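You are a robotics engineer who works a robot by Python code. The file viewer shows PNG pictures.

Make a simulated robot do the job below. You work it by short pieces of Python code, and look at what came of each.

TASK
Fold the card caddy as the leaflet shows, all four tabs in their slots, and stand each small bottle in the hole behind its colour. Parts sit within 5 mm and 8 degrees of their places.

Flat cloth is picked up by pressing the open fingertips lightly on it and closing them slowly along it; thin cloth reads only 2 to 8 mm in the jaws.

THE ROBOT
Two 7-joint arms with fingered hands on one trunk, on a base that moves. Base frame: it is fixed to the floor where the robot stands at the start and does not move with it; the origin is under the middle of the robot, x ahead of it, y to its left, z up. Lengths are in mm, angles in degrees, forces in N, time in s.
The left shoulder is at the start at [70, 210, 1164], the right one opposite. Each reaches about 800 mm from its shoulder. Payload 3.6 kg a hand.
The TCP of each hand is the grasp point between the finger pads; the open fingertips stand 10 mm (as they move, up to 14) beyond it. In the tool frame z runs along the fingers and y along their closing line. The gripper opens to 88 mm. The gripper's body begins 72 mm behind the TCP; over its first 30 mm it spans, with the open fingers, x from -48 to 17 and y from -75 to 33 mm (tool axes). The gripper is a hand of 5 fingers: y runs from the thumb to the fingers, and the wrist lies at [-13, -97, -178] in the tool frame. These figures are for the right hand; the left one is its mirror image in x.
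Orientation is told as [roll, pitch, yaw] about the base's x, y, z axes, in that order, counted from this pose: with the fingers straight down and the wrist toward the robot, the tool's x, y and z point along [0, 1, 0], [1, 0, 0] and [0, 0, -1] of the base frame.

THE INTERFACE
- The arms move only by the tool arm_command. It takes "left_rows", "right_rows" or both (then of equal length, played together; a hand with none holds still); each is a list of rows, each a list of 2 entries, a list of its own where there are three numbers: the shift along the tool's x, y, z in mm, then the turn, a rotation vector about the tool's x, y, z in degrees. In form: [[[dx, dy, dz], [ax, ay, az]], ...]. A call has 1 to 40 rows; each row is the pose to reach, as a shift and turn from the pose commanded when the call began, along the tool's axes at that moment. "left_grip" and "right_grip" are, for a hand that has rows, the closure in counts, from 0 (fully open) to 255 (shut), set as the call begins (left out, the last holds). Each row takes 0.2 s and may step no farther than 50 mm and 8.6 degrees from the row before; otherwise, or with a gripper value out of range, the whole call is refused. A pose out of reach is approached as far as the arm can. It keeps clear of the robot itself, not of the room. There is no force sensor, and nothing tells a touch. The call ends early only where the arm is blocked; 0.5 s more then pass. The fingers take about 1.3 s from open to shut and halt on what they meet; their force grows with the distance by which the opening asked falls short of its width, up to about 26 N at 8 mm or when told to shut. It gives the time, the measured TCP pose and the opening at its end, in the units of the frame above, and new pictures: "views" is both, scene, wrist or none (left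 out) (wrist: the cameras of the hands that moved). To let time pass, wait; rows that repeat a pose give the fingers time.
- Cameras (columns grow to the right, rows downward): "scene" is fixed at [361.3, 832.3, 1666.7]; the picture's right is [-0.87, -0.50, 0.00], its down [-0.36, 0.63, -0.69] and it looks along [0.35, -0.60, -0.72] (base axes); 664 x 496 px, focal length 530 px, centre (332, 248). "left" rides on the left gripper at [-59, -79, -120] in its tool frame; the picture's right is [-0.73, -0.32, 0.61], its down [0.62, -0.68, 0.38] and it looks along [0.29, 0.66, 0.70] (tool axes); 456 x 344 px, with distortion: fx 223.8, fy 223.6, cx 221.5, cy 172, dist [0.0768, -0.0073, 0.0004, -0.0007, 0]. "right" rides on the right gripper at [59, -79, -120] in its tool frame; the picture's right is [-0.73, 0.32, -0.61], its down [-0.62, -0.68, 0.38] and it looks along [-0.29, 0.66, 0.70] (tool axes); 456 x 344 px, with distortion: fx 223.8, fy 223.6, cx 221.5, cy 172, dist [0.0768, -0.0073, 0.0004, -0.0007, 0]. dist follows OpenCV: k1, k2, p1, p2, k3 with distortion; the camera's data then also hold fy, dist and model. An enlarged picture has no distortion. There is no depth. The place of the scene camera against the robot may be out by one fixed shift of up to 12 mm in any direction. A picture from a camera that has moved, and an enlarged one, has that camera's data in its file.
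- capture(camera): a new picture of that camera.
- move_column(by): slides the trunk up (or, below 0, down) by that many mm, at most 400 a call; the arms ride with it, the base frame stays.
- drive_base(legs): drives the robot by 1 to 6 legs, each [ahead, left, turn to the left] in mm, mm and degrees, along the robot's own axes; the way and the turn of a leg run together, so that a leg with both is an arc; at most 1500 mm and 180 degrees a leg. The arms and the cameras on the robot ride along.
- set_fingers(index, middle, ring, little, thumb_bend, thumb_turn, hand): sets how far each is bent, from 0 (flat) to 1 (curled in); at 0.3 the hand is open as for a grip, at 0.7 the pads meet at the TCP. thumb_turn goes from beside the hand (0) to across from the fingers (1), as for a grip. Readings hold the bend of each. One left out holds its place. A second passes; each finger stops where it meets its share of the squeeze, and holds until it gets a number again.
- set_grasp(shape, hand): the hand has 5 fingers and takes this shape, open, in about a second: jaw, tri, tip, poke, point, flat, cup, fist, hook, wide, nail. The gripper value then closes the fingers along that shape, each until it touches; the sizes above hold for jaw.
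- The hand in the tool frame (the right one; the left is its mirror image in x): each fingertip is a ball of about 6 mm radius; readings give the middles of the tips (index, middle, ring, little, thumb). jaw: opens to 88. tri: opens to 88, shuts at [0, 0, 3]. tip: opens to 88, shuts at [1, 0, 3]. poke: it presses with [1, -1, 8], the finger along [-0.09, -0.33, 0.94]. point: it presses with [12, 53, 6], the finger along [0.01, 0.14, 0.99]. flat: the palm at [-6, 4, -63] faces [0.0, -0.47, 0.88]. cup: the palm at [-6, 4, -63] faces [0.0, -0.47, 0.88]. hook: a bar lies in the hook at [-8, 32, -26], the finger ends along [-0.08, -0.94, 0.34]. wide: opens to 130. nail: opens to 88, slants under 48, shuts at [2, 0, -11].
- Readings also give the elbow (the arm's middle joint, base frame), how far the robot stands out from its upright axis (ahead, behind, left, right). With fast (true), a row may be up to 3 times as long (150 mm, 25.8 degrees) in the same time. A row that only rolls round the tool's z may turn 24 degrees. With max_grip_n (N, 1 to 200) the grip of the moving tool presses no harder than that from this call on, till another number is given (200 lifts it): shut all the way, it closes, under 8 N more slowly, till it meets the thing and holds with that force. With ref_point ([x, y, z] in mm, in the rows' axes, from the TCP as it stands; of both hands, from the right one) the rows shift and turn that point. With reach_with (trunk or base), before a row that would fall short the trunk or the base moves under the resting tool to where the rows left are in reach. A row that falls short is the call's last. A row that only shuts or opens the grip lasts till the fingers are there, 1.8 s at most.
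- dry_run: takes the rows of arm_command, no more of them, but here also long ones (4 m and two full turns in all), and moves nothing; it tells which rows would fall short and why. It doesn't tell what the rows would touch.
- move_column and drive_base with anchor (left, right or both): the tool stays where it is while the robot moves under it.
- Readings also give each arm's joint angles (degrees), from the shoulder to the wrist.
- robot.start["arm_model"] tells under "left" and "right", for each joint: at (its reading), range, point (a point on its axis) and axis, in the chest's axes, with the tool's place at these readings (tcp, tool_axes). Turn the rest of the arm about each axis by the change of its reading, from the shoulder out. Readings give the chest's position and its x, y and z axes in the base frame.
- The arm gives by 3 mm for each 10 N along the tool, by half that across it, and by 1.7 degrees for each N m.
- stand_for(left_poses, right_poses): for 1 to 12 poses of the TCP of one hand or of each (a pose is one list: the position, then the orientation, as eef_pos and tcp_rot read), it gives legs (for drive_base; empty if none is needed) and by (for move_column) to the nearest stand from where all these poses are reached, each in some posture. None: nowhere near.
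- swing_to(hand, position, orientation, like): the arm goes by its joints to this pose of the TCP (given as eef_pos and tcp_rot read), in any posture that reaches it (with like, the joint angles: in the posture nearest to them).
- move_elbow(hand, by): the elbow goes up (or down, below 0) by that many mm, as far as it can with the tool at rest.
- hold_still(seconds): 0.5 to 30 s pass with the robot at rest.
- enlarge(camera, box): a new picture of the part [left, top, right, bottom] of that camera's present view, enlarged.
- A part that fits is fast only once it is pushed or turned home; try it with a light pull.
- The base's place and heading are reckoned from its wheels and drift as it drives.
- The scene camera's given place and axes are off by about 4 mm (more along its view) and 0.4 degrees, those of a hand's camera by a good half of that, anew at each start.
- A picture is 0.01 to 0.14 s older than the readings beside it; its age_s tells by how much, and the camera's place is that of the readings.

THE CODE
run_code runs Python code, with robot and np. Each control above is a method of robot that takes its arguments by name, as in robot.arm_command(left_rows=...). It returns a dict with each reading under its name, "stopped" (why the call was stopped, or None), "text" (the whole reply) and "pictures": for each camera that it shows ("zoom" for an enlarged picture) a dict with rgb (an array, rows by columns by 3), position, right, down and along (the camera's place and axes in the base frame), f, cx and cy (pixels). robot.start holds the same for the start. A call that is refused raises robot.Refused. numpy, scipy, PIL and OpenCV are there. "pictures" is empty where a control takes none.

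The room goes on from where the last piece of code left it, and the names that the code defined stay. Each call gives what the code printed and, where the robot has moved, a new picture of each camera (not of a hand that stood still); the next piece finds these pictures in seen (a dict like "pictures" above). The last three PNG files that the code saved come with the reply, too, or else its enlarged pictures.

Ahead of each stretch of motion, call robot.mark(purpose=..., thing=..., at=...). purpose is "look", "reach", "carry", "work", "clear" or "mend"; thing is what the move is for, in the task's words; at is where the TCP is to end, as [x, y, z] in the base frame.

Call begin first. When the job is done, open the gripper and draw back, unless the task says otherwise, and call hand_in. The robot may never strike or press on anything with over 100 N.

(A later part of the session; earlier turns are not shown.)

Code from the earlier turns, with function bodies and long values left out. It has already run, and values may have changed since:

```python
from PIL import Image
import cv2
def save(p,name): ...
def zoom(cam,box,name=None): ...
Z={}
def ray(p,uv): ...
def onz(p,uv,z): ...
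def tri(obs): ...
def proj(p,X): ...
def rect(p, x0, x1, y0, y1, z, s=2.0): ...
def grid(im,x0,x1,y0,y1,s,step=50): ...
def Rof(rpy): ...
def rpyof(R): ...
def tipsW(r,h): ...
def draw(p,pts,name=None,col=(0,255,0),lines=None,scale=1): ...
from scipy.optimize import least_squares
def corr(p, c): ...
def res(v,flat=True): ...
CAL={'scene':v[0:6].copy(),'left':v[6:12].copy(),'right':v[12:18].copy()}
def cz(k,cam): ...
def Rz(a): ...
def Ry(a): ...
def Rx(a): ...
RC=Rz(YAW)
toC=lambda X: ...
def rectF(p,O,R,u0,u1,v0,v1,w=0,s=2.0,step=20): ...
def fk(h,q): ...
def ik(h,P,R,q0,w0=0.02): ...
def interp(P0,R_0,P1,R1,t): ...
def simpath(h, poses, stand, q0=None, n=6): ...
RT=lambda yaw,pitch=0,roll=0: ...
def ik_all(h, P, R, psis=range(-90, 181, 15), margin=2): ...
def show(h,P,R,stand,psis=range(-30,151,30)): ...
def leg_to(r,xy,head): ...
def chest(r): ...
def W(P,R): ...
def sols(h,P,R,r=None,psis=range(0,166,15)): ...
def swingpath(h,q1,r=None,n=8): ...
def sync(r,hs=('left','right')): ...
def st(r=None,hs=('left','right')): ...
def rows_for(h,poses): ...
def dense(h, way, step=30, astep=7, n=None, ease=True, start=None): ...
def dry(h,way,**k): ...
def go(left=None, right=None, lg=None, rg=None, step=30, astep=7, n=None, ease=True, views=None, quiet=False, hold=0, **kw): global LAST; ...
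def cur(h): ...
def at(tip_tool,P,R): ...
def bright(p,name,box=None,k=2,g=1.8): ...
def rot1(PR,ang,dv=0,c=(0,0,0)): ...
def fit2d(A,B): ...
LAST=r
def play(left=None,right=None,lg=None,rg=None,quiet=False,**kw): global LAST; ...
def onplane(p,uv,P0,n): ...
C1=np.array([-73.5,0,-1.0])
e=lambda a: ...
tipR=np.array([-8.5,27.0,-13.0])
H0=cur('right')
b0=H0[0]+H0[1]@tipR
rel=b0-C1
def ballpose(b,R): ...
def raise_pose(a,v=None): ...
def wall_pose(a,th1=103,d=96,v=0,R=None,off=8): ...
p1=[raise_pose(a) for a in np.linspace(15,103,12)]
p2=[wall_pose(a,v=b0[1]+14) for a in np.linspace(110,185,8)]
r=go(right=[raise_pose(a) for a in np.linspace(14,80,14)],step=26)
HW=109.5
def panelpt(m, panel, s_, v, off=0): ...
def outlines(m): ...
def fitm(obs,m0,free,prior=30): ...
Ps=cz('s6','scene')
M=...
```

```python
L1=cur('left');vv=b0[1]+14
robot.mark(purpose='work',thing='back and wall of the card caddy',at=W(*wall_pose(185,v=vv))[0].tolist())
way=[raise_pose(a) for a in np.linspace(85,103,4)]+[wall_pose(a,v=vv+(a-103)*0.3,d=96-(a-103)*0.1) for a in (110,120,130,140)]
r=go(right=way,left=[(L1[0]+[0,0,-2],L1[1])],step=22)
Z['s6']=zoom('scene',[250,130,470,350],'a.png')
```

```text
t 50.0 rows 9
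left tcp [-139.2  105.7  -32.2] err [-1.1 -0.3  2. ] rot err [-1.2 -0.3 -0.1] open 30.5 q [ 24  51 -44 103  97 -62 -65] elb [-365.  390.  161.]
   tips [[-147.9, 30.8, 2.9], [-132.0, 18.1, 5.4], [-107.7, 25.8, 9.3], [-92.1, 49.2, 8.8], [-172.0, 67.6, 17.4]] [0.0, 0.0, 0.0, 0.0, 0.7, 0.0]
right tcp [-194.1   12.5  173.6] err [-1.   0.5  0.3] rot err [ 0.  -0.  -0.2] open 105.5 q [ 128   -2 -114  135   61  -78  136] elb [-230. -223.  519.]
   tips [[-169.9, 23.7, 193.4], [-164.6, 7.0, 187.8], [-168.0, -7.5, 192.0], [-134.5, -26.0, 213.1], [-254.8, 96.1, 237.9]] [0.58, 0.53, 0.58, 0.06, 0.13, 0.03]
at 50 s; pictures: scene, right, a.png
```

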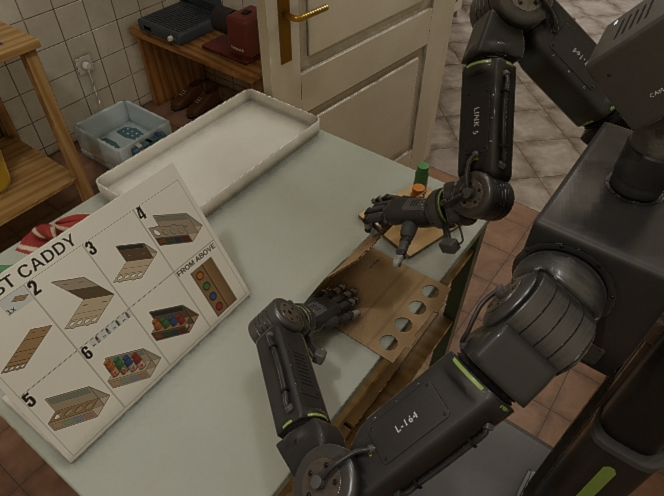

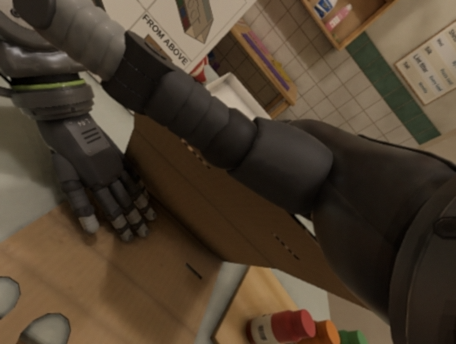

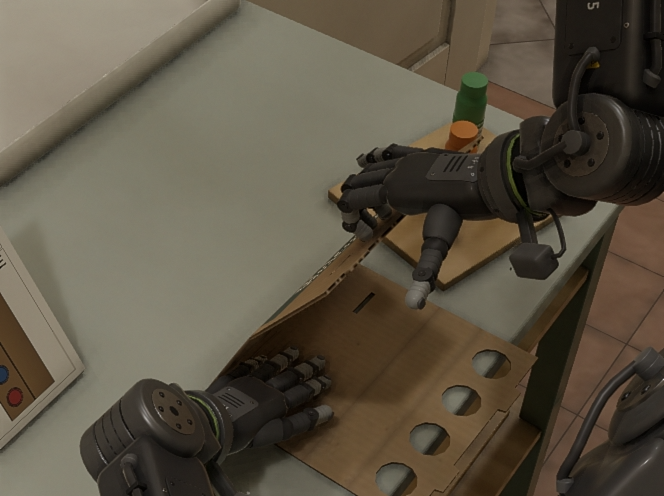

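```python
Ps=cz('s6','scene')
M=fitm([(Ps,(329,294),'wall',117.5,HW),(Ps,(249,338),'back',130.5,HW),(Ps,(364,301),'base',50.5,-69.7),(Ps,(490,363),'shelf',28.3,-78),(Ps,(429,438),'shelf',28.3,26),(Ps,(396,478),'shelf',28.3,78),(Ps,(538,356),'shelf',58,-HW),(Ps,(483,137),'wall',117.5,-HW)],[-73.5,0,0.8,110,20,0,0],[0,1,2,3,4])
draw(Ps,[],'a.png',lines=outlines(M),scale=1.5);
pl=robot.capture(camera='left')['pictures']['left'];draw(corr(pl,CAL['left']),[],'b.png',lines=[np.linspace(a,b_,12) for L in outlines(M)[:5] for a,b_ in zip(L[:-1],L[1:])],scale=2);
```

```text
fit [-66.2  -3.7  -0.7 114.9  11.1   0.    0. ] max px 2.1
Traceback (most recent call last):
  File "code47", line 4, in <module>
    pl=robot.capture(camera='left')['pictures']['left'];draw(corr(pl,CAL['left']),[],'b.png',lines=[np.linspace(a,b_,12) for L in outlines(M)[:5] for a,b_ in zip(L[:-1],L[1:])],scale=2);
                                                        ~~~~^^^^^^^^^^^^^^^^^^^^^^^^^^^^^^^^^^^^^^^^^^^^^^^^^^^^^^^^^^^^^^^^^^^^^^^^^^^^^^^^^^^^^^^^^^^^^^^^^^^^^^^^^^^^^^^^^^^^^^^^^^^^^
  File "code10", line 15, in draw
    for a,b in zip(uv[:-1],uv[1:]): cv2.line(im,f(a),f(b),col,1,cv2.LINE_AA,4)
                                    ~~~~~~~~^^^^^^^^^^^^^^^^^^^^^^^^^^^^^^^^^^
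cv2.error: OpenCV(4.12.0) :-1: error: (-5:Bad argument) in function 'line'
> Overload resolution failed:
>  - Can't parse 'pt2'. Sequence item with index 0 has a wrong type
>  - Can't parse 'pt2'. Sequence item with index 0 has a wrong type
at 50 s; pictures: a.png
```

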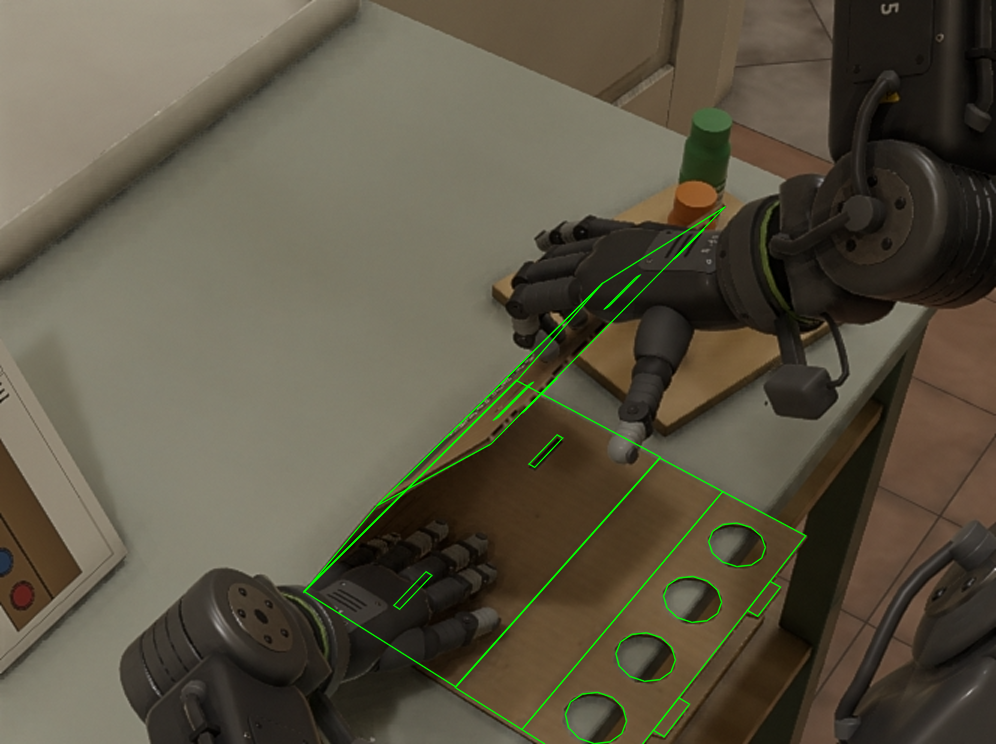

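```python
def draw(p,pts,name=None,col=(0,255,0),lines=None,scale=1,g=1):
    im=np.clip(np.asarray(p['rgb']).astype(float)*g,0,255).astype(np.uint8)
    if scale!=1: im=cv2.resize(im,None,fx=scale,fy=scale,interpolation=cv2.INTER_CUBIC)
    f=lambda uv:(int(round(((uv[0]+.5)*scale-.5)*16)),int(round(((uv[1]+.5)*scale-.5)*16)))
    def ok(X):
        d=np.array(X)-p['position'];return d@p['along']>0.45*np.linalg.norm(d)
    for X in pts:
        if ok(X): cv2.circle(im,f(proj(p,X)[0]),2*16,col,-1,cv2.LINE_AA,4)
    for L in lines or []:
        Q=np.vstack([np.linspace(a,b,6) for a,b in zip(L[:-1],L[1:])]);uv=proj(p,Q);k=[ok(x) for x in Q]
        for i in range(len(Q)-1):
            if k[i] and k[i+1]: cv2.line(im,f(uv[i]),f(uv[i+1]),col,1,cv2.LINE_AA,4)
    if name: Image.fromarray(im).save(name)
    return im
draw(corr(pl,CAL['left']),[],'b.png',lines=outlines(M),scale=2);
C1=np.array([-66,0,-1.0])
def wp(a,R):
    t=np.clip((a-126)/30,0,1);return wall_pose(a,th1=115+4*t,d=87-3*t,v=9+(a-126)*0.3,R=R,off=7)
for R in (RT(8,-12),RT(4,-4)):
    way=[wp(a,R) for a in (135,145,155,165,175,185)];print(np.round(way[-1][0]))
    dry('right',[W(*x) for x in way])
```

```text
[-238.   32.   94.]
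right hand would fall short: row 4 (row 4: the arm would meet the robot's body; short by 9.0 mm and 0.0 degrees; the last pose is in reach with the trunk moved by -50.0 mm; with reach_with the robot looks for a place from which the rows are in reach)
right fingertips at the last pose, as now bent (base frame): [[579.0, 251.0, 937.0], [583.0, 236.0, 933.0], [577.0, 220.0, 936.0], [609.0, 199.0, 958.0], [503.0, 334.0, 982.0]]
[-240.   33.   98.]
every row is in reach
right fingertips at the last pose, as now bent (base frame): [[580.0, 251.0, 937.0], [582.0, 235.0, 932.0], [576.0, 220.0, 936.0], [609.0, 197.0, 953.0], [518.0, 338.0, 992.0]]
at 50 s; pictures: scene, b.png
```

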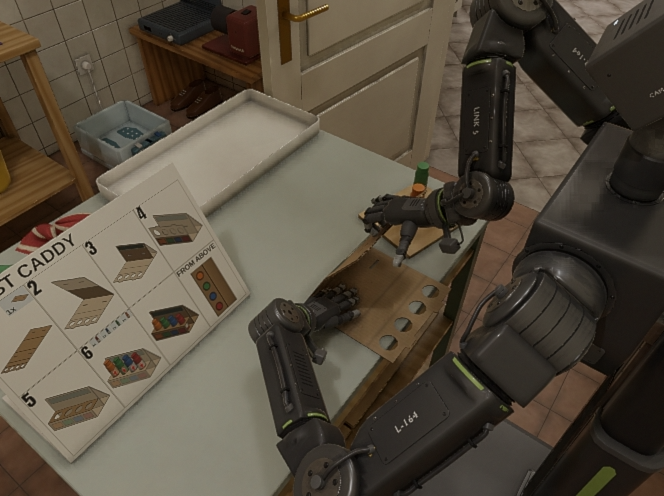

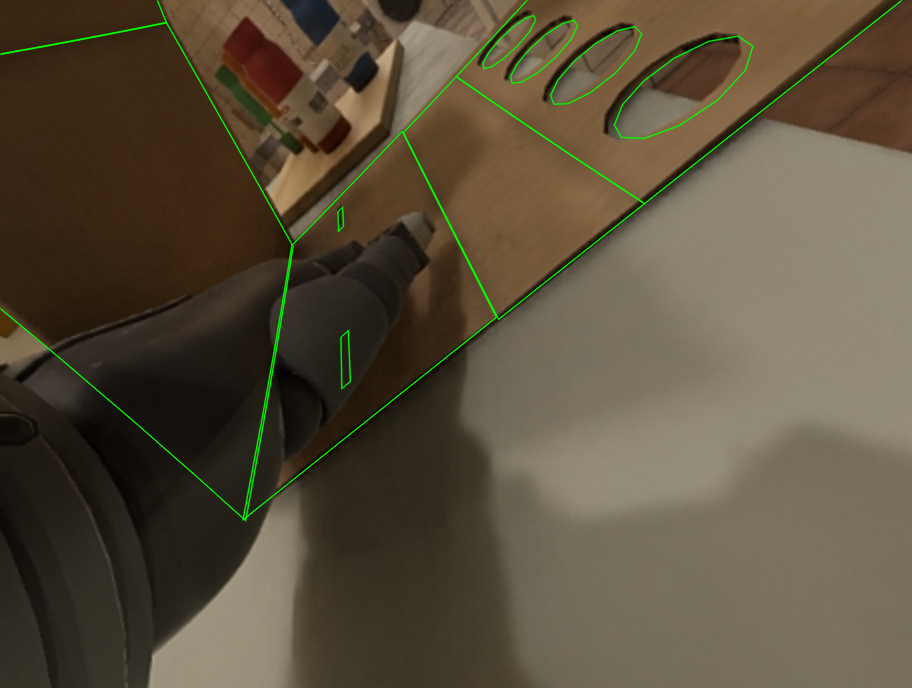

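```python
L1=cur('left');H0=cur('right')
RW=RT(4,-4)
way=[wp(130,RT(7,-10)),wp(140,RT(5,-6))]+[wp(a,RW) for a in (150,160)]
robot.mark(purpose='work',thing='wall of the card caddy',at=W(*wp(185,RW))[0].tolist())
Lp=(L1[0]+[0,0,-3.5],L1[1])
rows=dense('right',[W(*x) for x in way],n=7);rows=[(toC(P),RC.T@R) for P,R in rows]
r=play([interp(*L1,*Lp,0.6)]+[Lp]*7,[H0]+rows)
Z['s6']=zoom('scene',[250,160,470,380],'a.png')
```

```text
t 52.3
left tcp [-136.9  105.1  -34.5] err [ 1.2 -0.9  3.2] rot err [-1.9  0.1  0.6] open 32.2 q [ 24  51 -44 102  97 -61 -65] elb [-369.  390.  156.]
   tips [[-141.6, 30.2, 4.2], [-126.0, 19.5, 5.1], [-104.0, 26.1, 7.7], [-89.1, 49.0, 6.0], [-168.8, 67.2, 15.9]] [0.0, 0.0, 0.0, 0.0, 0.7, 0.0]
right tcp [-232.1   25.8  134. ] err [ 0.2 -0.   0.4] rot err [ 0.2 -0.1 -0.2] open 104.7 q [ 120   -8 -112  132   66  -81  141] elb [-213. -188.  480.]
   tips [[-204.5, 34.6, 150.3], [-201.4, 18.4, 144.1], [-205.1, 4.1, 149.0], [-170.4, -16.5, 165.5], [-277.6, 113.9, 204.7]] [0.59, 0.53, 0.58, 0.06, 0.13, 0.03]
at 52 s; pictures: scene, right, a.png
```

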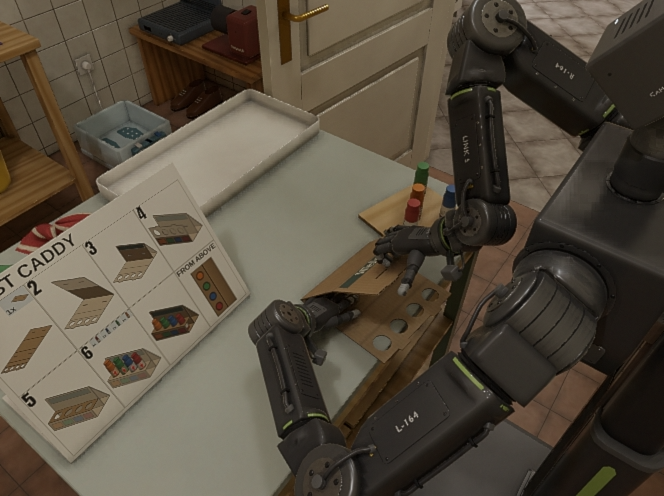

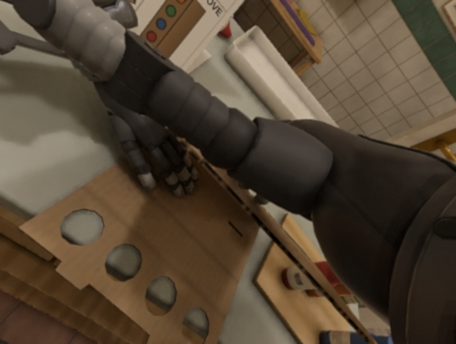

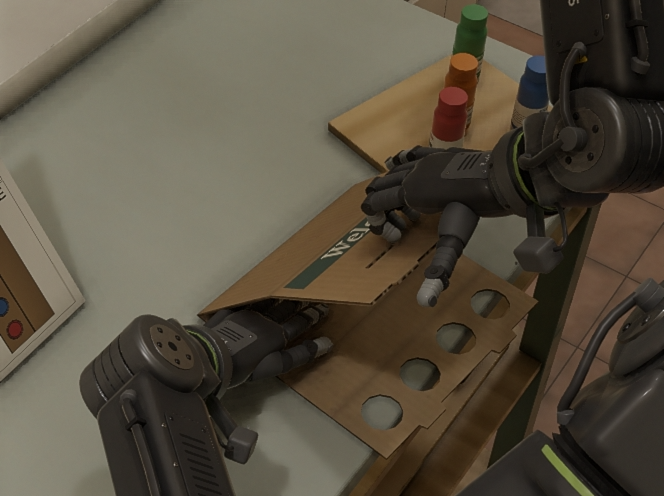

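```python
Ps=cz('s6','scene')
M=fitm([(Ps,(372,304),'wall',117.5,HW),(Ps,(272,296),'back',130.5,HW),(Ps,(199,315),'base',0,HW),(Ps,(490,303),'shelf',28.3,-78),(Ps,(420,373),'shelf',28.3,26),(Ps,(382,412),'shelf',28.3,78),(Ps,(538,301),'shelf',58,-HW),(Ps,(386,458),'shelf',58,HW)],[-66,0,0,125,20,0,0],[0,1,2,3,4])
draw(Ps,[],'a.png',lines=outlines(M),scale=1.5);
pl=robot.capture(camera='left')['pictures']['left'];draw(corr(pl,CAL['left']),[],'b.png',lines=outlines(M),scale=2);
```

```text
fit [-65.  -11.7  -5.7 131.4  12.2   0.    0. ] max px 2.4
at 52 s; pictures: a.png, b.png
```

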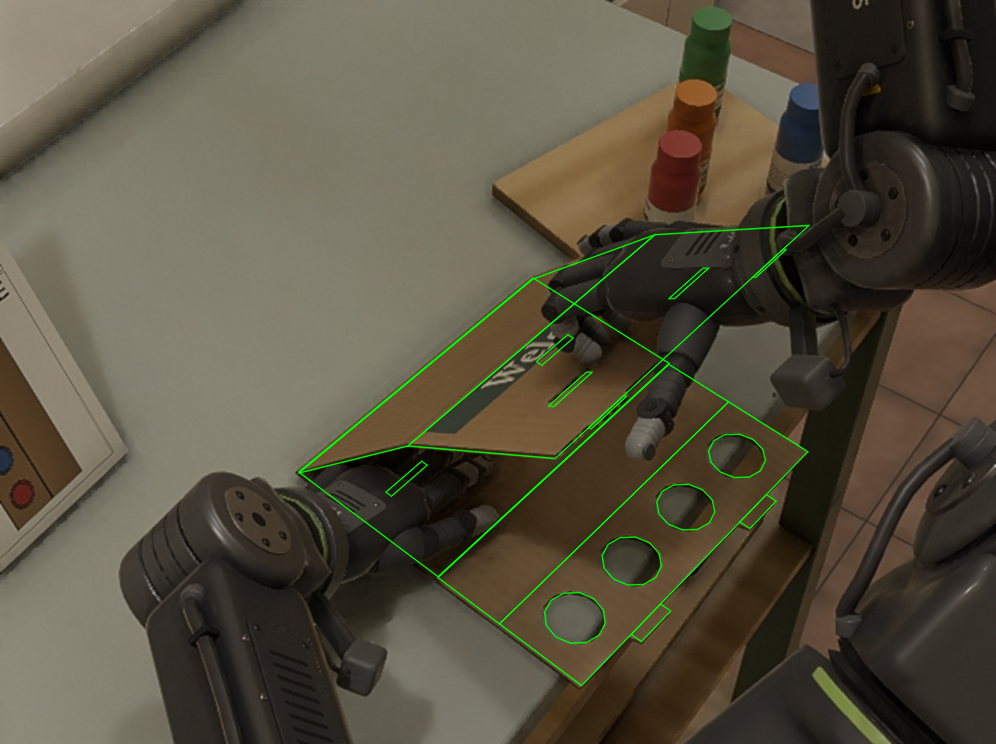

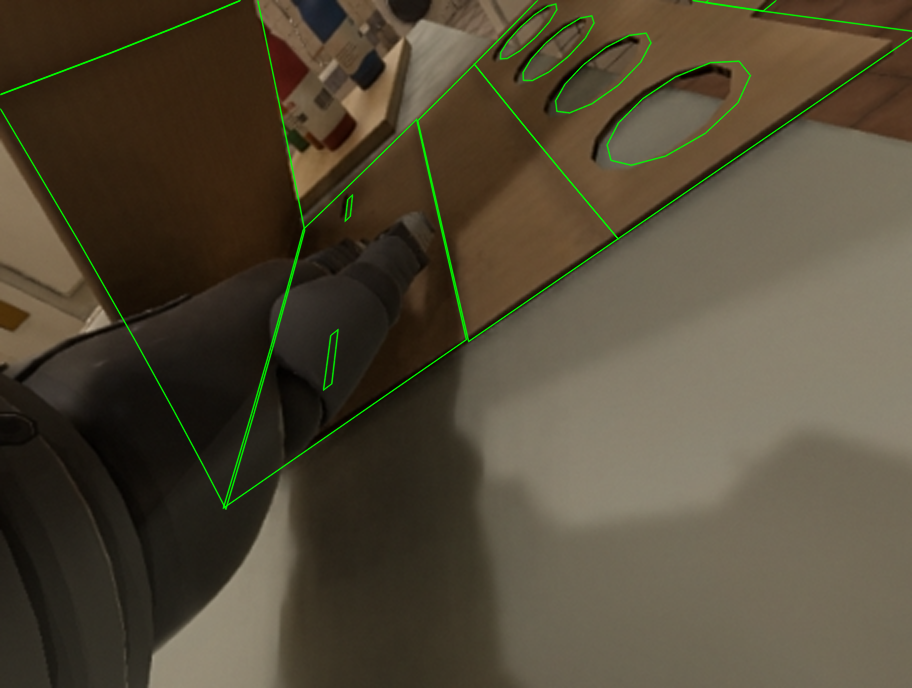

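```python
robot.mark(purpose='mend',thing='wall of the card caddy',at=W((-260,50,265),np.eye(3))[0].tolist())
r=go(right=[((-200,26,175),RT(5,-6)),((-160,30,215),RT(7,-10)),((-130,40,265),RT(8,-12))],step=28)
Z['s6']=zoom('scene',[250,130,470,350],'a.png')
```

```text
t 55.4 rows 8
right tcp [-129.6   39.8  264.9] err [ 0.4 -0.2 -0.1] rot err [ 0. -0.  0.] open 104.8 q [ 138    3 -111  120   75  -67  115] elb [-262. -247.  565.]
   tips [[-105.3, 50.3, 284.9], [-100.1, 34.4, 279.1], [-103.4, 19.8, 283.3], [-69.9, 1.5, 304.4], [-190.7, 123.2, 329.2]] [0.59, 0.52, 0.58, 0.06, 0.13, 0.03]
at 55 s; pictures: scene, right, a.png
```

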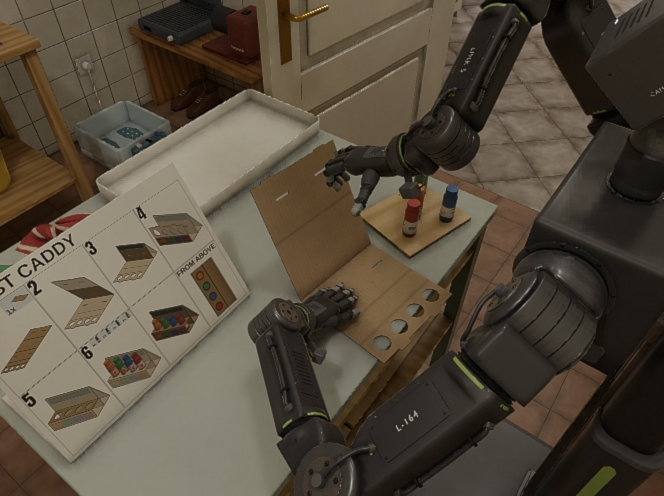

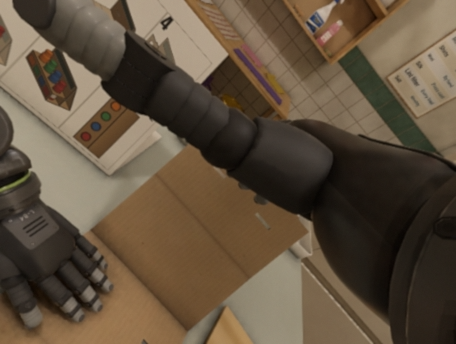

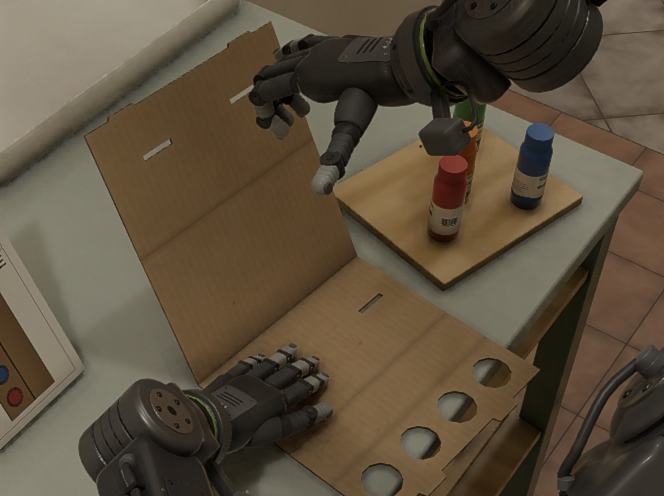

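```python
Ps=cz('s6','scene')
M=fitm([(Ps,(86,136),'wall',117.5,HW),(Ps,(271,22),'wall',117.5,-HW),(Ps,(141,261),'back',130.5,HW),(Ps,(357,257),'base',0,-HW),(Ps,(371,302),'base',50.5,-69.7),(Ps,(491,372),'shelf',28.3,-78),(Ps,(420,442),'shelf',28.3,26),(Ps,(382,481),'shelf',28.3,78),(Ps,(540,369),'shelf',58,-HW)],[-66,0,0,60,0,0,0],[0,1,2,3,4])
draw(Ps,[],'a.png',lines=outlines(M),scale=1.5);
```

```text
fit [-66.5 -10.8  -6.   61.    2.    0.    0. ] max px 2.5
at 55 s; pictures: a.png
```

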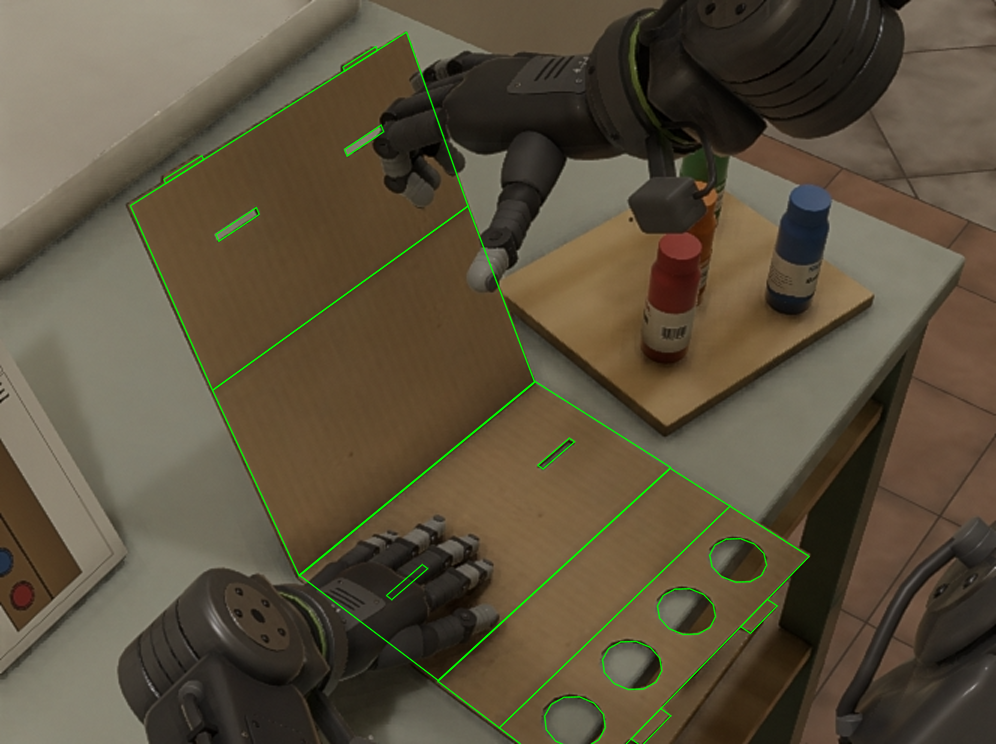

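```python
def CF(m,p,R=None):
    # from the caddy's own frame (origin on the back crease) to the working frame
    P=Rz(m[2])@np.array(p,float)+[m[0],m[1],-1]
    return P if R is None else (P,Rz(m[2])@R)
def wallp(t1,a,d,v,off=0): return 130.5*e(t1)+d*e(a)+off*e(a-90)+[0,v,0]
ftip=np.array([-8.9,49.8,2.0])
def poses_R(m,vv=25):
    return [('hook',CF(m,*at(ftip,wallp(61,63,100,vv-9,12),RT(0,-5)))),
            ('pinch',CF(m,wallp(100,107,104,vv),RT(0,-30))),
            ('mid',CF(m,wallp(95,140,104,vv),RT(0,-52))),
            ('hand',CF(m,wallp(88,175,104,vv),RT(0,-68))),
            ('sw1',CF(m,*at(ftip,wallp(98,205,98,vv-9,7),RT(0,-35)))),
            ('sw2',CF(m,*at(ftip,wallp(105,235,96,vv-9,7),RT(0,-20)))),
            ('end',CF(m,*at(ftip,wallp(112,270,94,vv-9,7),RT(0,-15))))]
for du,dw in [(0,0),(-100,0),(-140,0),(-140,60)]:
    print('stand',du,dw);rr=dict(LAST);rr['chest position']=np.array(LAST['chest position'])+RC@[du,0,dw]
    for n,(P,R) in poses_R(M):
        print('  ',n,np.round(P),[(psi,*np.round(q[3:]).astype(int).tolist()) for psi,q,E in sols('right',P,R,rr,psis=range(0,181,30)) if q[5]<0])
    for n,(P,R) in [('hold',cur('left')),('apex',at((8.7,75,-18),(-60,75,135),RT(-65,-31)))]:
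        print('  L',n,[(psi,*np.round(q[3:]).astype(int).tolist()) for psi,q,E in sols('left',P,R,rr,psis=range(0,181,30)) if q[5]<0])
```

```text
stand 0 0
   hook [  5.   7. 194.] [(120, 93, 69, -72, 99), (150, 93, 86, -50, 105)]
   pinch [-117.   20.  227.] []
   mid [-154.   23.  196.] [(0, 124, -77, -78, 44)]
   hand [-162.   24.  138.] [(0, 112, -99, -70, 72)]
   sw1 [-215.   30.   66.] []
   sw2 [-205.   29.   35.] []
   end [-168.   25.   15.] []
  L hold [(60, 101, 90, -69, -64), (90, 101, 112, -46, -70), (120, 101, 152, -28, -96)]
  L apex [(30, 113, 85, -74, -51), (60, 113, 101, -48, -52), (90, 113, 133, -25, -72), (120, 113, -148, -21, -139), (150, 113, -106, -42, -169)]
stand -100 0
   hook [  5.   7. 194.] [(90, 63, 52, -77, 72), (120, 63, 75, -62, 79), (150, 63, 99, -46, 80)]
   pinch [-117.   20.  227.] [(150, 107, 58, -71, 133)]
   mid [-154.   23.  196.] [(0, 112, -67, -67, 44)]
   hand [-162.   24.  138.] [(0, 101, -95, -56, 76)]
   sw1 [-215.   30.   66.] [(0, 110, -61, -77, 54)]
   sw2 [-205.   29.   35.] []
   end [-168.   25.   15.] []
  L hold [(60, 75, 97, -72, -74), (90, 75, 124, -54, -81), (120, 75, 161, -43, -101)]
  L apex [(30, 89, 87, -71, -57), (60, 89, 109, -50, -61), (90, 89, 146, -33, -81), (120, 89, -157, -30, -122)]
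stand -140 0
   hook [  5.   7. 194.] [(60, 45, 29, -78, 53), (90, 45, 55, -70, 62), (120, 45, 80, -59, 67), (150, 45, 108, -47, 66)]
   pinch [-117.   20.  227.] [(150, 99, 57, -67, 129)]
   mid [-154.   23.  196.] [(0, 106, -64, -63, 45)]
   hand [-162.   24.  138.] [(0, 95, -95, -52, 78), (30, 95, -76, -75, 80)]
   sw1 [-215.   30.   66.] [(0, 105, -58, -73, 53)]
   sw2 [-205.   29.   35.] []
   end [-168.   25.   15.] [(0, 92, -37, -77, 44), (120, 92, 39, -76, 126)]
  L hold [(60, 60, 100, -73, -80), (90, 60, 128, -59, -87)]
  L apex [(30, 78, 88, -70, -62), (60, 78, 113, -52, -66), (90, 78, 150, -37, -84), (120, 78, -160, -35, -116)]
stand -140 60
   hook [  5.   7. 194.] [(30, 45, 2, -75, 44), (60, 45, 27, -73, 56), (90, 45, 51, -65, 66), (120, 45, 76, -55, 72), (150, 45, 103, -43, 72)]
   pinch [-117.   20.  227.] [(150, 98, 51, -68, 136)]
   mid [-154.   23.  196.] [(0, 101, -70, -59, 56)]
   hand [-162.   24.  138.] [(0, 85, -103, -54, 92), (30, 85, -81, -75, 91)]
   sw1 [-215.   30.   66.] [(0, 97, -62, -67, 63)]
   sw2 [-205.   29.   35.] [(0, 93, -45, -72, 54)]
   end [-168.   25.   15.] [(0, 84, -39, -69, 51), (120, 84, 34, -73, 129)]
  L hold [(60, 46, 101, -71, -92), (90, 46, 131, -60, -97)]
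  L apex [(30, 70, 90, -68, -72), (60, 70, 117, -51, -77), (90, 70, 154, -38, -94), (120, 70, -159, -38, -123)]
at 55 s; pictures: none, as the robot has not moved
```

```python
def RP(p,ro): return RT(0,p)@Ry(ro)     # pinch pose turned about its closing line
print(np.round(RP(-30,30)@[0,0,1],2),np.round(RP(-30,-30)@[0,0,1],2))
def poses_R(m,ro,ya,vv=25):
    return [('hook',CF(m,*at(ftip,wallp(61,63,100,vv-9,12),RP(-5,ro*0.6)))),
            ('pinch',CF(m,wallp(95,101,104,vv),RP(-25,ro))),
            ('mid',CF(m,wallp(92,137,104,vv),RP(-48,ro))),
            ('hand',CF(m,wallp(88,175,104,vv),RP(-68,ro))),
            ('sw1',CF(m,*at(ftip,wallp(98,205,98,vv-9,7),RT(ya,-35)))),
            ('sw2',CF(m,*at(ftip,wallp(105,235,96,vv-9,7),RT(ya,-28)))),
            ('end',CF(m,*at(ftip,wallp(112,270,94,vv-9,7),RT(ya,-22))))]
def rng(h,P,R,rr):
    o=[(psi,q) for psi,q,E in sols(h,P,R,rr,psis=range(0,166,15)) if q[5]<0 and q[5]>-76]
    return '%d-%d(%d)'%(o[0][0],o[-1][0],len(o)) if o else '--'
for du,dv,dw in [(-100,0,0),(-100,0,80),(-100,120,0),(-100,120,80),(-100,200,40),(-140,150,40)]:
    rr=dict(LAST);rr['chest position']=np.array(LAST['chest position'])+RC@[du,dv,dw]
    print('stand',du,dv,dw,'L',[rng('left',P,R,rr) for P,R in [cur('left'),at((8.7,75,-18),(-60,75,135),RT(-65,-31))]])
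    for ro,ya in [(0,0),(-30,30),(30,30),(45,50)]:
        print('   ',ro,ya,[rng('right',P,R,rr) for n,(P,R) in poses_R(M,ro,ya)])
```

```text
[ 0.43  0.5  -0.75] [ 0.43 -0.5  -0.75]
stand -100 0 0 L ['60-120(5)', '30-120(6)']
    0 0 ['105-150(4)', '135-165(3)', '0-0(1)', '0-15(2)', '--', '--', '0-0(1)']
    -30 30 ['135-150(2)', '--', '--', '--', '0-60(5)', '0-90(7)', '0-135(10)']
    30 30 ['60-150(7)', '75-150(6)', '0-60(5)', '0-60(5)', '0-60(5)', '0-90(7)', '0-135(10)']
    45 50 ['45-150(8)', '0-150(10)', '0-105(8)', '15-90(6)', '0-120(9)', '0-120(9)', '0-135(10)']
stand -100 0 80 L ['45-105(5)', '30-135(7)']
    0 0 ['90-150(5)', '135-150(2)', '0-15(2)', '0-15(2)', '0-0(1)', '0-0(1)', '0-15(2)']
    -30 30 ['120-135(2)', '--', '--', '--', '0-75(6)', '0-105(8)', '0-120(9)']
    30 30 ['0-135(10)', '0-135(10)', '0-60(5)', '0-60(5)', '0-75(6)', '0-105(8)', '0-120(9)']
    45 50 ['0-135(10)', '0-120(9)', '0-105(8)', '15-75(5)', '0-120(9)', '0-120(9)', '0-120(9)']
stand -100 120 0 L ['45-105(5)', '15-120(7)']
    0 0 ['90-135(4)', '135-150(2)', '0-15(2)', '0-30(3)', '0-0(1)', '0-0(1)', '0-15(2)']
    -30 30 ['120-150(3)', '165-165(1)', '--', '0-0(1)', '0-105(8)', '0-120(9)', '0-120(9)']
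    30 30 ['60-135(6)', '45-135(8)', '0-90(7)', '0-75(6)', '0-105(8)', '0-120(9)', '0-120(9)']
    45 50 ['45-135(7)', '0-120(10)', '0-120(9)', '0-105(8)', '0-120(9)', '0-120(9)', '0-120(9)']
stand -100 120 80 L ['30-105(6)', '0-135(10)']
    0 0 ['75-135(5)', '135-150(2)', '0-30(3)', '0-30(3)', '0-15(2)', '0-30(3)', '0-30(3)']
    -30 30 ['120-135(2)', '--', '--', '--', '0-105(8)', '0-120(9)', '0-120(9)']
    30 30 ['45-135(7)', '0-135(10)', '0-90(7)', '15-75(5)', '0-105(8)', '0-120(9)', '0-120(9)']
    45 50 ['15-135(9)', '0-120(9)', '0-120(9)', '0-105(6)', '0-120(9)', '0-120(9)', '0-120(9)']
stand -100 200 40 L ['15-105(7)', '0-105(8)']
    0 0 ['75-135(5)', '120-135(3)', '0-30(3)', '0-45(4)', '0-30(3)', '0-45(4)', '0-60(5)']
    -30 30 ['105-135(3)', '--', '0-0(1)', '0-0(1)', '0-120(9)', '0-120(9)', '0-120(9)']
    30 30 ['45-135(7)', '15-135(10)', '0-120(9)', '0-90(7)', '0-120(9)', '0-120(9)', '0-120(9)']
    45 50 ['30-120(7)', '0-135(9)', '0-120(9)', '0-105(7)', '0-120(9)', '0-120(9)', '0-120(9)']
stand -140 150 40 L ['30-105(6)', '0-135(9)']
    0 0 ['75-135(5)', '120-135(2)', '0-30(3)', '0-45(4)', '0-30(3)', '0-30(3)', '0-45(4)']
    -30 30 ['105-135(3)', '--', '0-0(1)', '0-0(1)', '0-120(9)', '0-120(9)', '0-120(9)']
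    30 30 ['30-135(8)', '0-120(9)', '0-120(9)', '0-90(7)', '0-120(9)', '0-120(9)', '0-120(9)']
    45 50 ['15-135(9)', '0-120(9)', '0-120(9)', '0-105(6)', '0-120(9)', '0-120(9)', '0-120(9)']
at 55 s; pictures: none, as the robot has not moved
```

```python
for du,dv,dw in [(0,0,200),(-50,0,160),(-50,100,160),(-80,100,120),(-60,150,160),(-80,180,120)]:
    rr=dict(LAST);rr['chest position']=np.array(LAST['chest position'])+RC@[du,dv,dw]
    print('stand',du,dv,dw,'L',[rng('left',P,R,rr) for P,R in [cur('left'),at((8.7,75,-18),(-60,75,135),RT(-65,-31))]])
    for ro,ya in [(0,10),(15,25)]:
        print('   ',ro,ya,[rng('right',P,R,rr) for n,(P,R) in poses_R(M,ro,ya)])
```

```text
stand 0 0 200 L ['30-105(6)', '15-135(8)']
    0 10 ['90-135(4)', '--', '0-0(1)', '--', '0-0(1)', '0-15(2)', '0-45(4)']
    15 25 ['0-135(6)', '0-15(2)', '0-15(2)', '0-15(2)', '0-45(4)', '0-60(5)', '0-105(8)']
stand -50 0 160 L ['30-105(6)', '15-135(8)']
    0 10 ['90-135(4)', '150-150(1)', '0-0(1)', '0-0(1)', '0-15(2)', '0-30(3)', '0-45(4)']
    15 25 ['0-135(7)', '0-150(3)', '0-30(3)', '0-30(3)', '0-45(4)', '0-75(6)', '0-105(8)']
stand -50 100 160 L ['15-135(8)', '0-120(8)']
    0 10 ['75-135(5)', '0-0(1)', '0-15(2)', '0-15(2)', '0-30(3)', '0-45(4)', '0-75(6)']
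    15 25 ['45-135(7)', '0-135(5)', '0-45(4)', '0-45(4)', '0-75(6)', '0-90(7)', '0-120(9)']
stand -80 100 120 L ['30-105(6)', '0-135(10)']
    0 10 ['75-135(5)', '--', '0-15(2)', '0-30(3)', '0-30(3)', '0-45(4)', '0-75(6)']
    15 25 ['60-135(6)', '0-135(5)', '0-45(4)', '0-45(4)', '0-75(6)', '0-105(8)', '0-120(9)']
stand -60 150 160 L ['0-135(9)', '0-105(7)']
    0 10 ['75-135(5)', '0-0(1)', '0-30(3)', '0-30(3)', '0-45(4)', '0-60(5)', '0-105(8)']
    15 25 ['30-135(8)', '0-120(9)', '0-60(5)', '0-45(4)', '0-90(7)', '0-120(9)', '0-120(9)']
stand -80 180 120 L ['0-135(9)', '0-105(7)']
    0 10 ['75-135(5)', '135-135(1)', '0-45(4)', '0-45(4)', '0-60(5)', '0-75(6)', '0-120(9)']
    15 25 ['45-135(7)', '0-120(9)', '0-75(6)', '0-60(5)', '0-105(9)', '0-120(9)', '0-120(9)']
at 55 s; pictures: none, as the robot has not moved
```

```python
robot.mark(purpose='reach',thing='top edge of the wall',at=W((15,7,205),np.eye(3))[0].tolist())
r=robot.set_grasp(shape='jaw',hand='right');LAST=r
r=go(right=[((-5,12,262),Rz(-6)@RP(-8,18))],rg=0,quiet=True)
r=robot.move_column(by=130,anchor='both');LAST=r;print(r['stopped']);st()
x,y,h=r['robot x, y, heading']
r=robot.drive_base(legs=[[-80,150,0]],anchor='both');LAST=r;print(r['stopped'],r['time']);st();print(toC(r['chest position']),r['robot x, y, heading'])
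```

```text
None
left tcp [-137.4  105.3  -31.8] err [ 0.7 -0.7  5.9] rot err [-2.1 -0.   0.2] open 30.4 q [ 20  39 -47  79  98 -58 -86] elb [-368.  341.  238.]
   tips [[-145.3, 30.9, 4.4], [-128.2, 20.8, 3.3], [-105.4, 26.2, 10.8], [-90.2, 49.0, 9.1], [-169.8, 67.9, 18.6]] [0.01, 0.0, 0.0, 0.0, 0.7, 0.0]
right tcp [ -5.6  10.6 260.3] err [-0.6 -1.4 -1.7] rot err [-0.2 -0.1 -0. ] open 77.7 q [ 113    9 -126  106   47  -54  132] elb [-188. -284.  567.]
   tips [[43.8, 10.4, 266.5], [43.4, -2.4, 261.6], [41.6, -16.4, 261.2], [36.7, -33.3, 271.8], [-54.5, 15.7, 252.2]] [0.31, 0.3, 0.3, 0.3, 0.37, 0.97]
None 66.3
left tcp [-134.3  105.2  -32.8] err [ 3.8 -0.8  4.9] rot err [-1.7  0.2  0. ] open 29.6 q [ 36  13 -52  53  88 -57 -82] elb [-361.  360.  233.]
   tips [[-142.6, 30.5, 3.6], [-123.7, 19.7, 4.9], [-102.3, 25.7, 9.2], [-87.1, 48.4, 7.5], [-166.6, 67.5, 17.4]] [0.01, 0.0, 0.0, 0.0, 0.7, 0.0]
right tcp [ -5.4  12.  261.9] err [-0.4  0.  -0.1] rot err [-0.1 -0.2 -0.1] open 77.7 q [ 115   28 -136  100   45  -34  116] elb [-293. -229.  573.]
   tips [[44.0, 11.7, 268.2], [43.6, -1.1, 263.3], [41.8, -15.0, 262.9], [36.8, -32.0, 273.4], [-54.2, 17.2, 253.8]] [0.31, 0.3, 0.3, 0.3, 0.37, 0.97]
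[-620.11  107.64  468.3 ] [182.6, 366.4, -7.6]
at 67 s; pictures: scene, right
```

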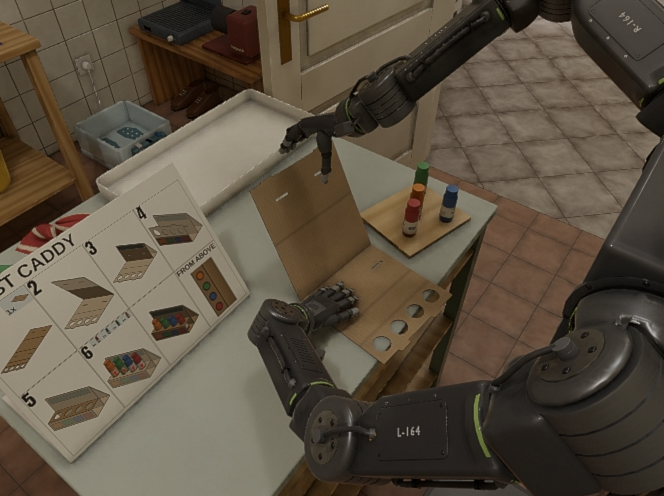

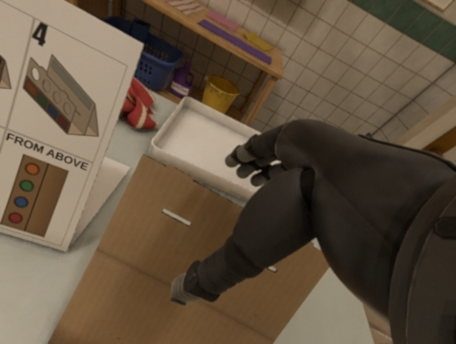

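```python
Z['rh2']=zoom('scene',[265,115,355,190]);Z['lh2']=zoom('scene',[300,270,390,337])
draw(cz('rh2','scene'),tipsW(LAST,'right'),'a.png',g=1.5);draw(cz('lh2','scene'),tipsW(LAST,'left'),'b.png',g=1.5)
print(proj(cz('rh2','scene'),tipsW(LAST,'right')),proj(cz('lh2','scene'),tipsW(LAST,'left')),Z['rh2']['f'])
Z['s6']=zoom('scene',[240,140,470,370])
Z['r9']=zoom('right',[40,130,340,344])
Image.fromarray(np.hstack([draw(cz('s6','scene'),[],lines=outlines(M))[:,:560],cv2.resize(draw(cz('r9','right'),[],lines=outlines(M)),(652,496))])).save('c.png')
```

```text
[[154.01 242.41]
 [186.09 235.25]
 [223.45 214.95]
 [274.31 161.22]
 [428.67 431.61]] [[413.99 208.33]
 [379.81 148.14]
 [304.49 115.44]
 [210.97 144.76]
 [410.71 308.07]] 3506.6
at 71 s; pictures: a.png, b.png, c.png
```

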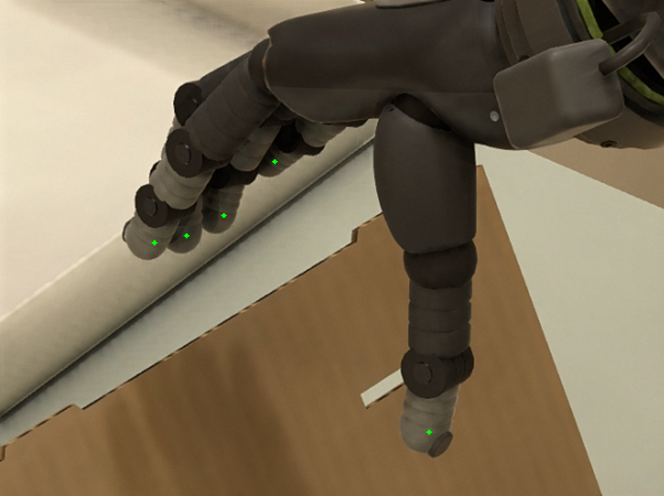

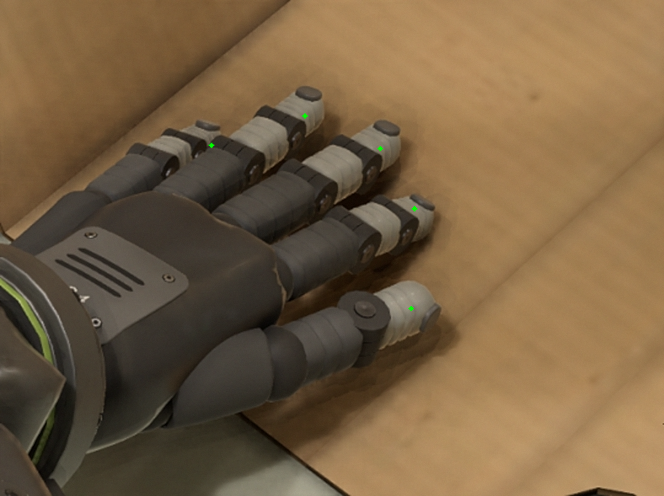

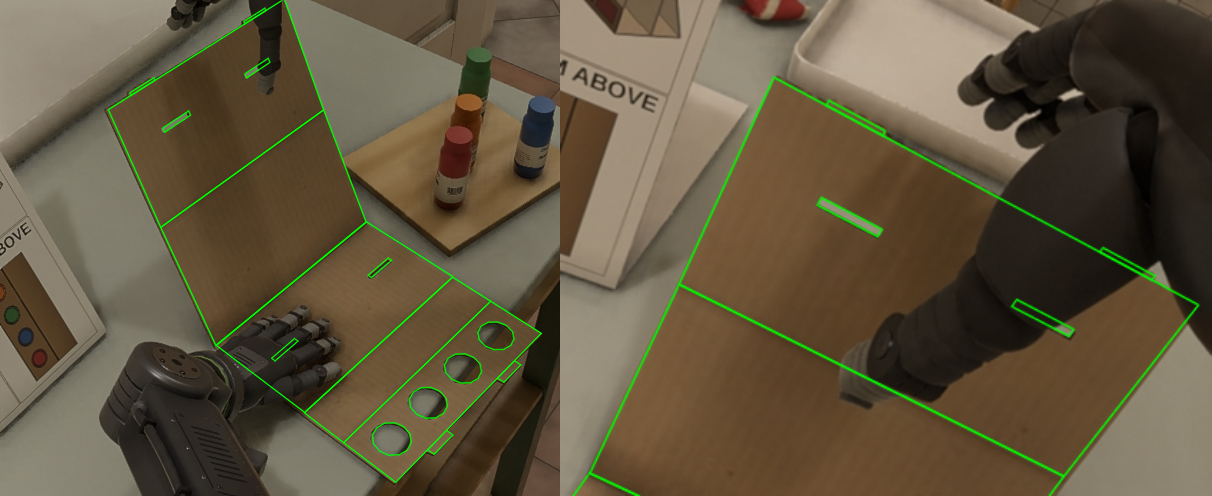

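```python
VV=22;DP=101.5
def pinch(t1,t2,lead,ro=15,d=DP,m=None,v=VV):
    a=t1+t2;return CF(M if m is None else m,wallp(t1,a,d,v),RP(90-a-lead,ro))
appr=[pinch(61,2,30,d=138),pinch(61,2,27)]
from scipy.interpolate import PchipInterpolator as PC
tt=[0,0.2,0.42,0.66,1];f1=PC(tt,[61,74,83,87,88]);f2=PC(tt,[2,11,27,52,87]);fl=PC(tt,[27,24,14,0,-15]);fr=PC(tt,[15,16,18,20,22])
fold=lambda t:pinch(float(f1(t)),float(f2(t)),float(fl(t)),float(fr(t)))
way=appr+[fold(t) for t in np.linspace(0.05,1,20)]
r=dry('right',[W(*x) for x in way])
for x in (appr[1],fold(.3),fold(.6),fold(1)): print(np.round(x[0]),rng('right',*x,LAST))
```

```text
every row is in reach
right fingertips at the last pose, as now bent (base frame): [[648.0, 226.0, 1008.0], [651.0, 212.0, 1006.0], [650.0, 198.0, 1005.0], [637.0, 182.0, 1006.0], [615.0, 228.0, 913.0]]
[ 45.  -0. 204.] 30-135(8)
[-50.  10. 228.] 0-120(9)
[-124.   17.  205.] 0-90(7)
[-160.   21.  138.] 15-75(5)
at 73 s; pictures: scene
```

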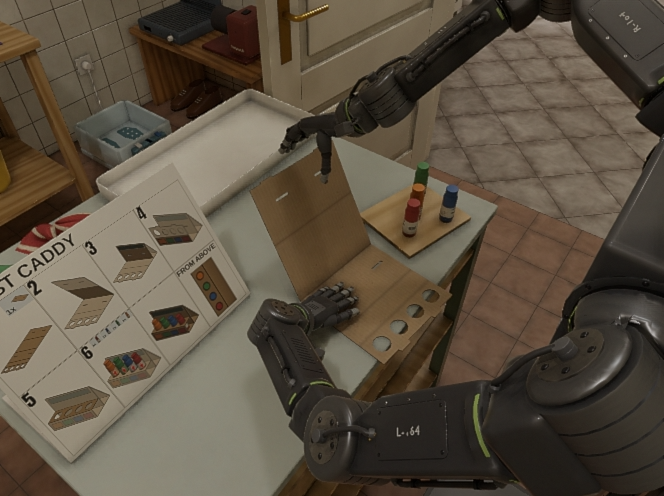

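```python
sync(LAST,('right',))
robot.mark(purpose='reach',thing='top edge of the wall',at=W(*appr[1])[0].tolist())
r=go(right=appr,rg=125,step=22,quiet=True)
r=play(right=[appr[1]],rg=255,max_grip_n=26)
print(r['right_fingertips'])
Z['s6']=zoom('scene',[230,120,400,290]);draw(cz('s6','scene'),[],'a.png',lines=outlines(M),g=1.3)
Z['r9']=zoom('right',[130,120,330,270],'b.png')
```

```text
t 78.8
right tcp [ 42.6  -0.5 202.8] err [-1.9 -0.1 -0.8] rot err [0.1 0.7 0.4] open 0.0 q [  98   25 -124   76   71  -34   80] elb [-268. -214.  495.]
   tips [[45.2, 4.0, 200.0], [42.6, -10.1, 199.3], [40.6, -22.6, 197.5], [41.5, -38.5, 202.2], [33.0, 0.7, 200.7]] [0.71, 0.72, 0.72, 0.71, 0.66, 1.0]
[[3.8, 2.2, 3.9], [-10.2, 1.0, 0.9], [-22.8, 0.2, -0.6], [-36.8, 2.6, -9.3], [-0.3, -9.7, 2.2]]
at 79 s; pictures: scene, right, a.png, b.png
```

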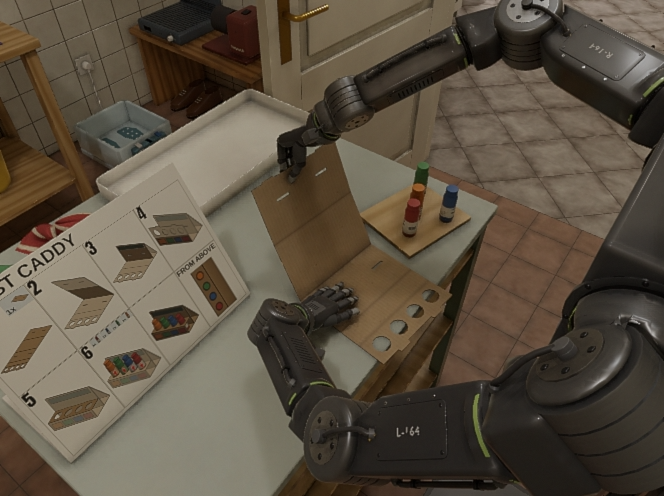

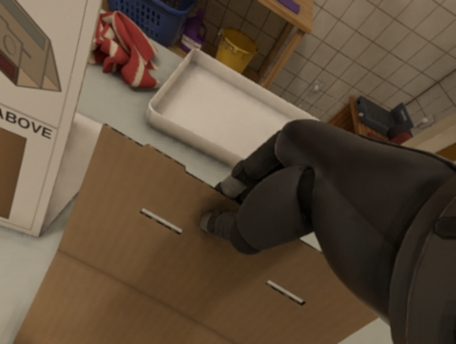

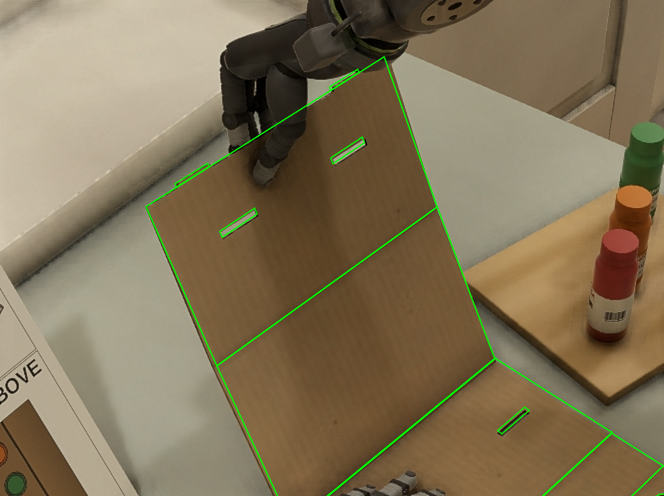

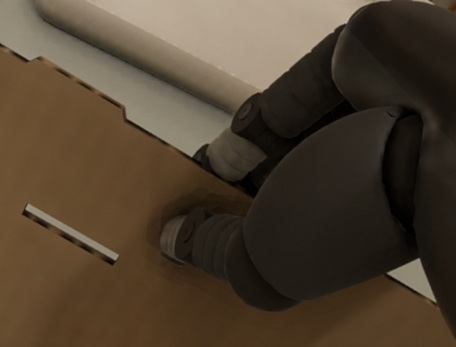

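```python
robot.mark(purpose='work',thing='wall of the card caddy',at=W(*fold(1))[0].tolist())
r=go(right=[fold(t) for t in np.linspace(0.04,0.55,14)],step=22,astep=6)
print(r['right_fingertips']);st(r,('left',))
Mx=M.copy();Mx[3]=f1(.55);Mx[4]=f2(.55);print(Mx)
Z['s6']=zoom('scene',[250,140,470,360]);draw(cz('s6','scene'),[],'a.png',lines=outlines(Mx),g=1.3)
pl=robot.capture(camera='left')['pictures']['left'];draw(corr(pl,CAL['left']),[],'b.png',lines=outlines(Mx),scale=2);
```

```text
t 81.4 rows 10
right tcp [-116.3   16.2  218.7] err [-2.8 -0.   7.2] rot err [ 0.  -0.4  0.4] open 0.1 q [  75   44 -116  125  -28  -78  125] elb [-330. -300.  396.]
   tips [[-112.5, 23.1, 219.5], [-113.5, 8.6, 218.2], [-112.6, -6.9, 213.7], [-117.0, -21.1, 217.5], [-120.6, 18.1, 214.0]] [0.7, 0.72, 0.72, 0.72, 0.67, 1.0]
[[6.3, 2.8, 3.8], [-7.8, 2.2, 0.2], [-23.9, 1.0, -0.2], [-36.1, 1.4, -9.5], [1.2, -6.5, 0.9]]
left tcp [-135.9  104.4  -28.5] err [ 2.2 -1.6  9.2] rot err [-2.3  0.1  0.1] open 29.4 q [ 36  12 -52  52  89 -57 -83] elb [-357.  362.  235.]
   tips [[-144.4, 31.7, 5.1], [-125.0, 20.7, 5.9], [-103.8, 25.4, 14.3], [-88.7, 48.2, 12.5], [-168.2, 67.1, 22.1]] [0.04, 0.0, 0.0, 0.0, 0.7, 0.0]
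[-66.47 -10.85  -5.98  85.73  40.05   0.     0.  ]
at 82 s; pictures: scene, right, a.png, b.png
```

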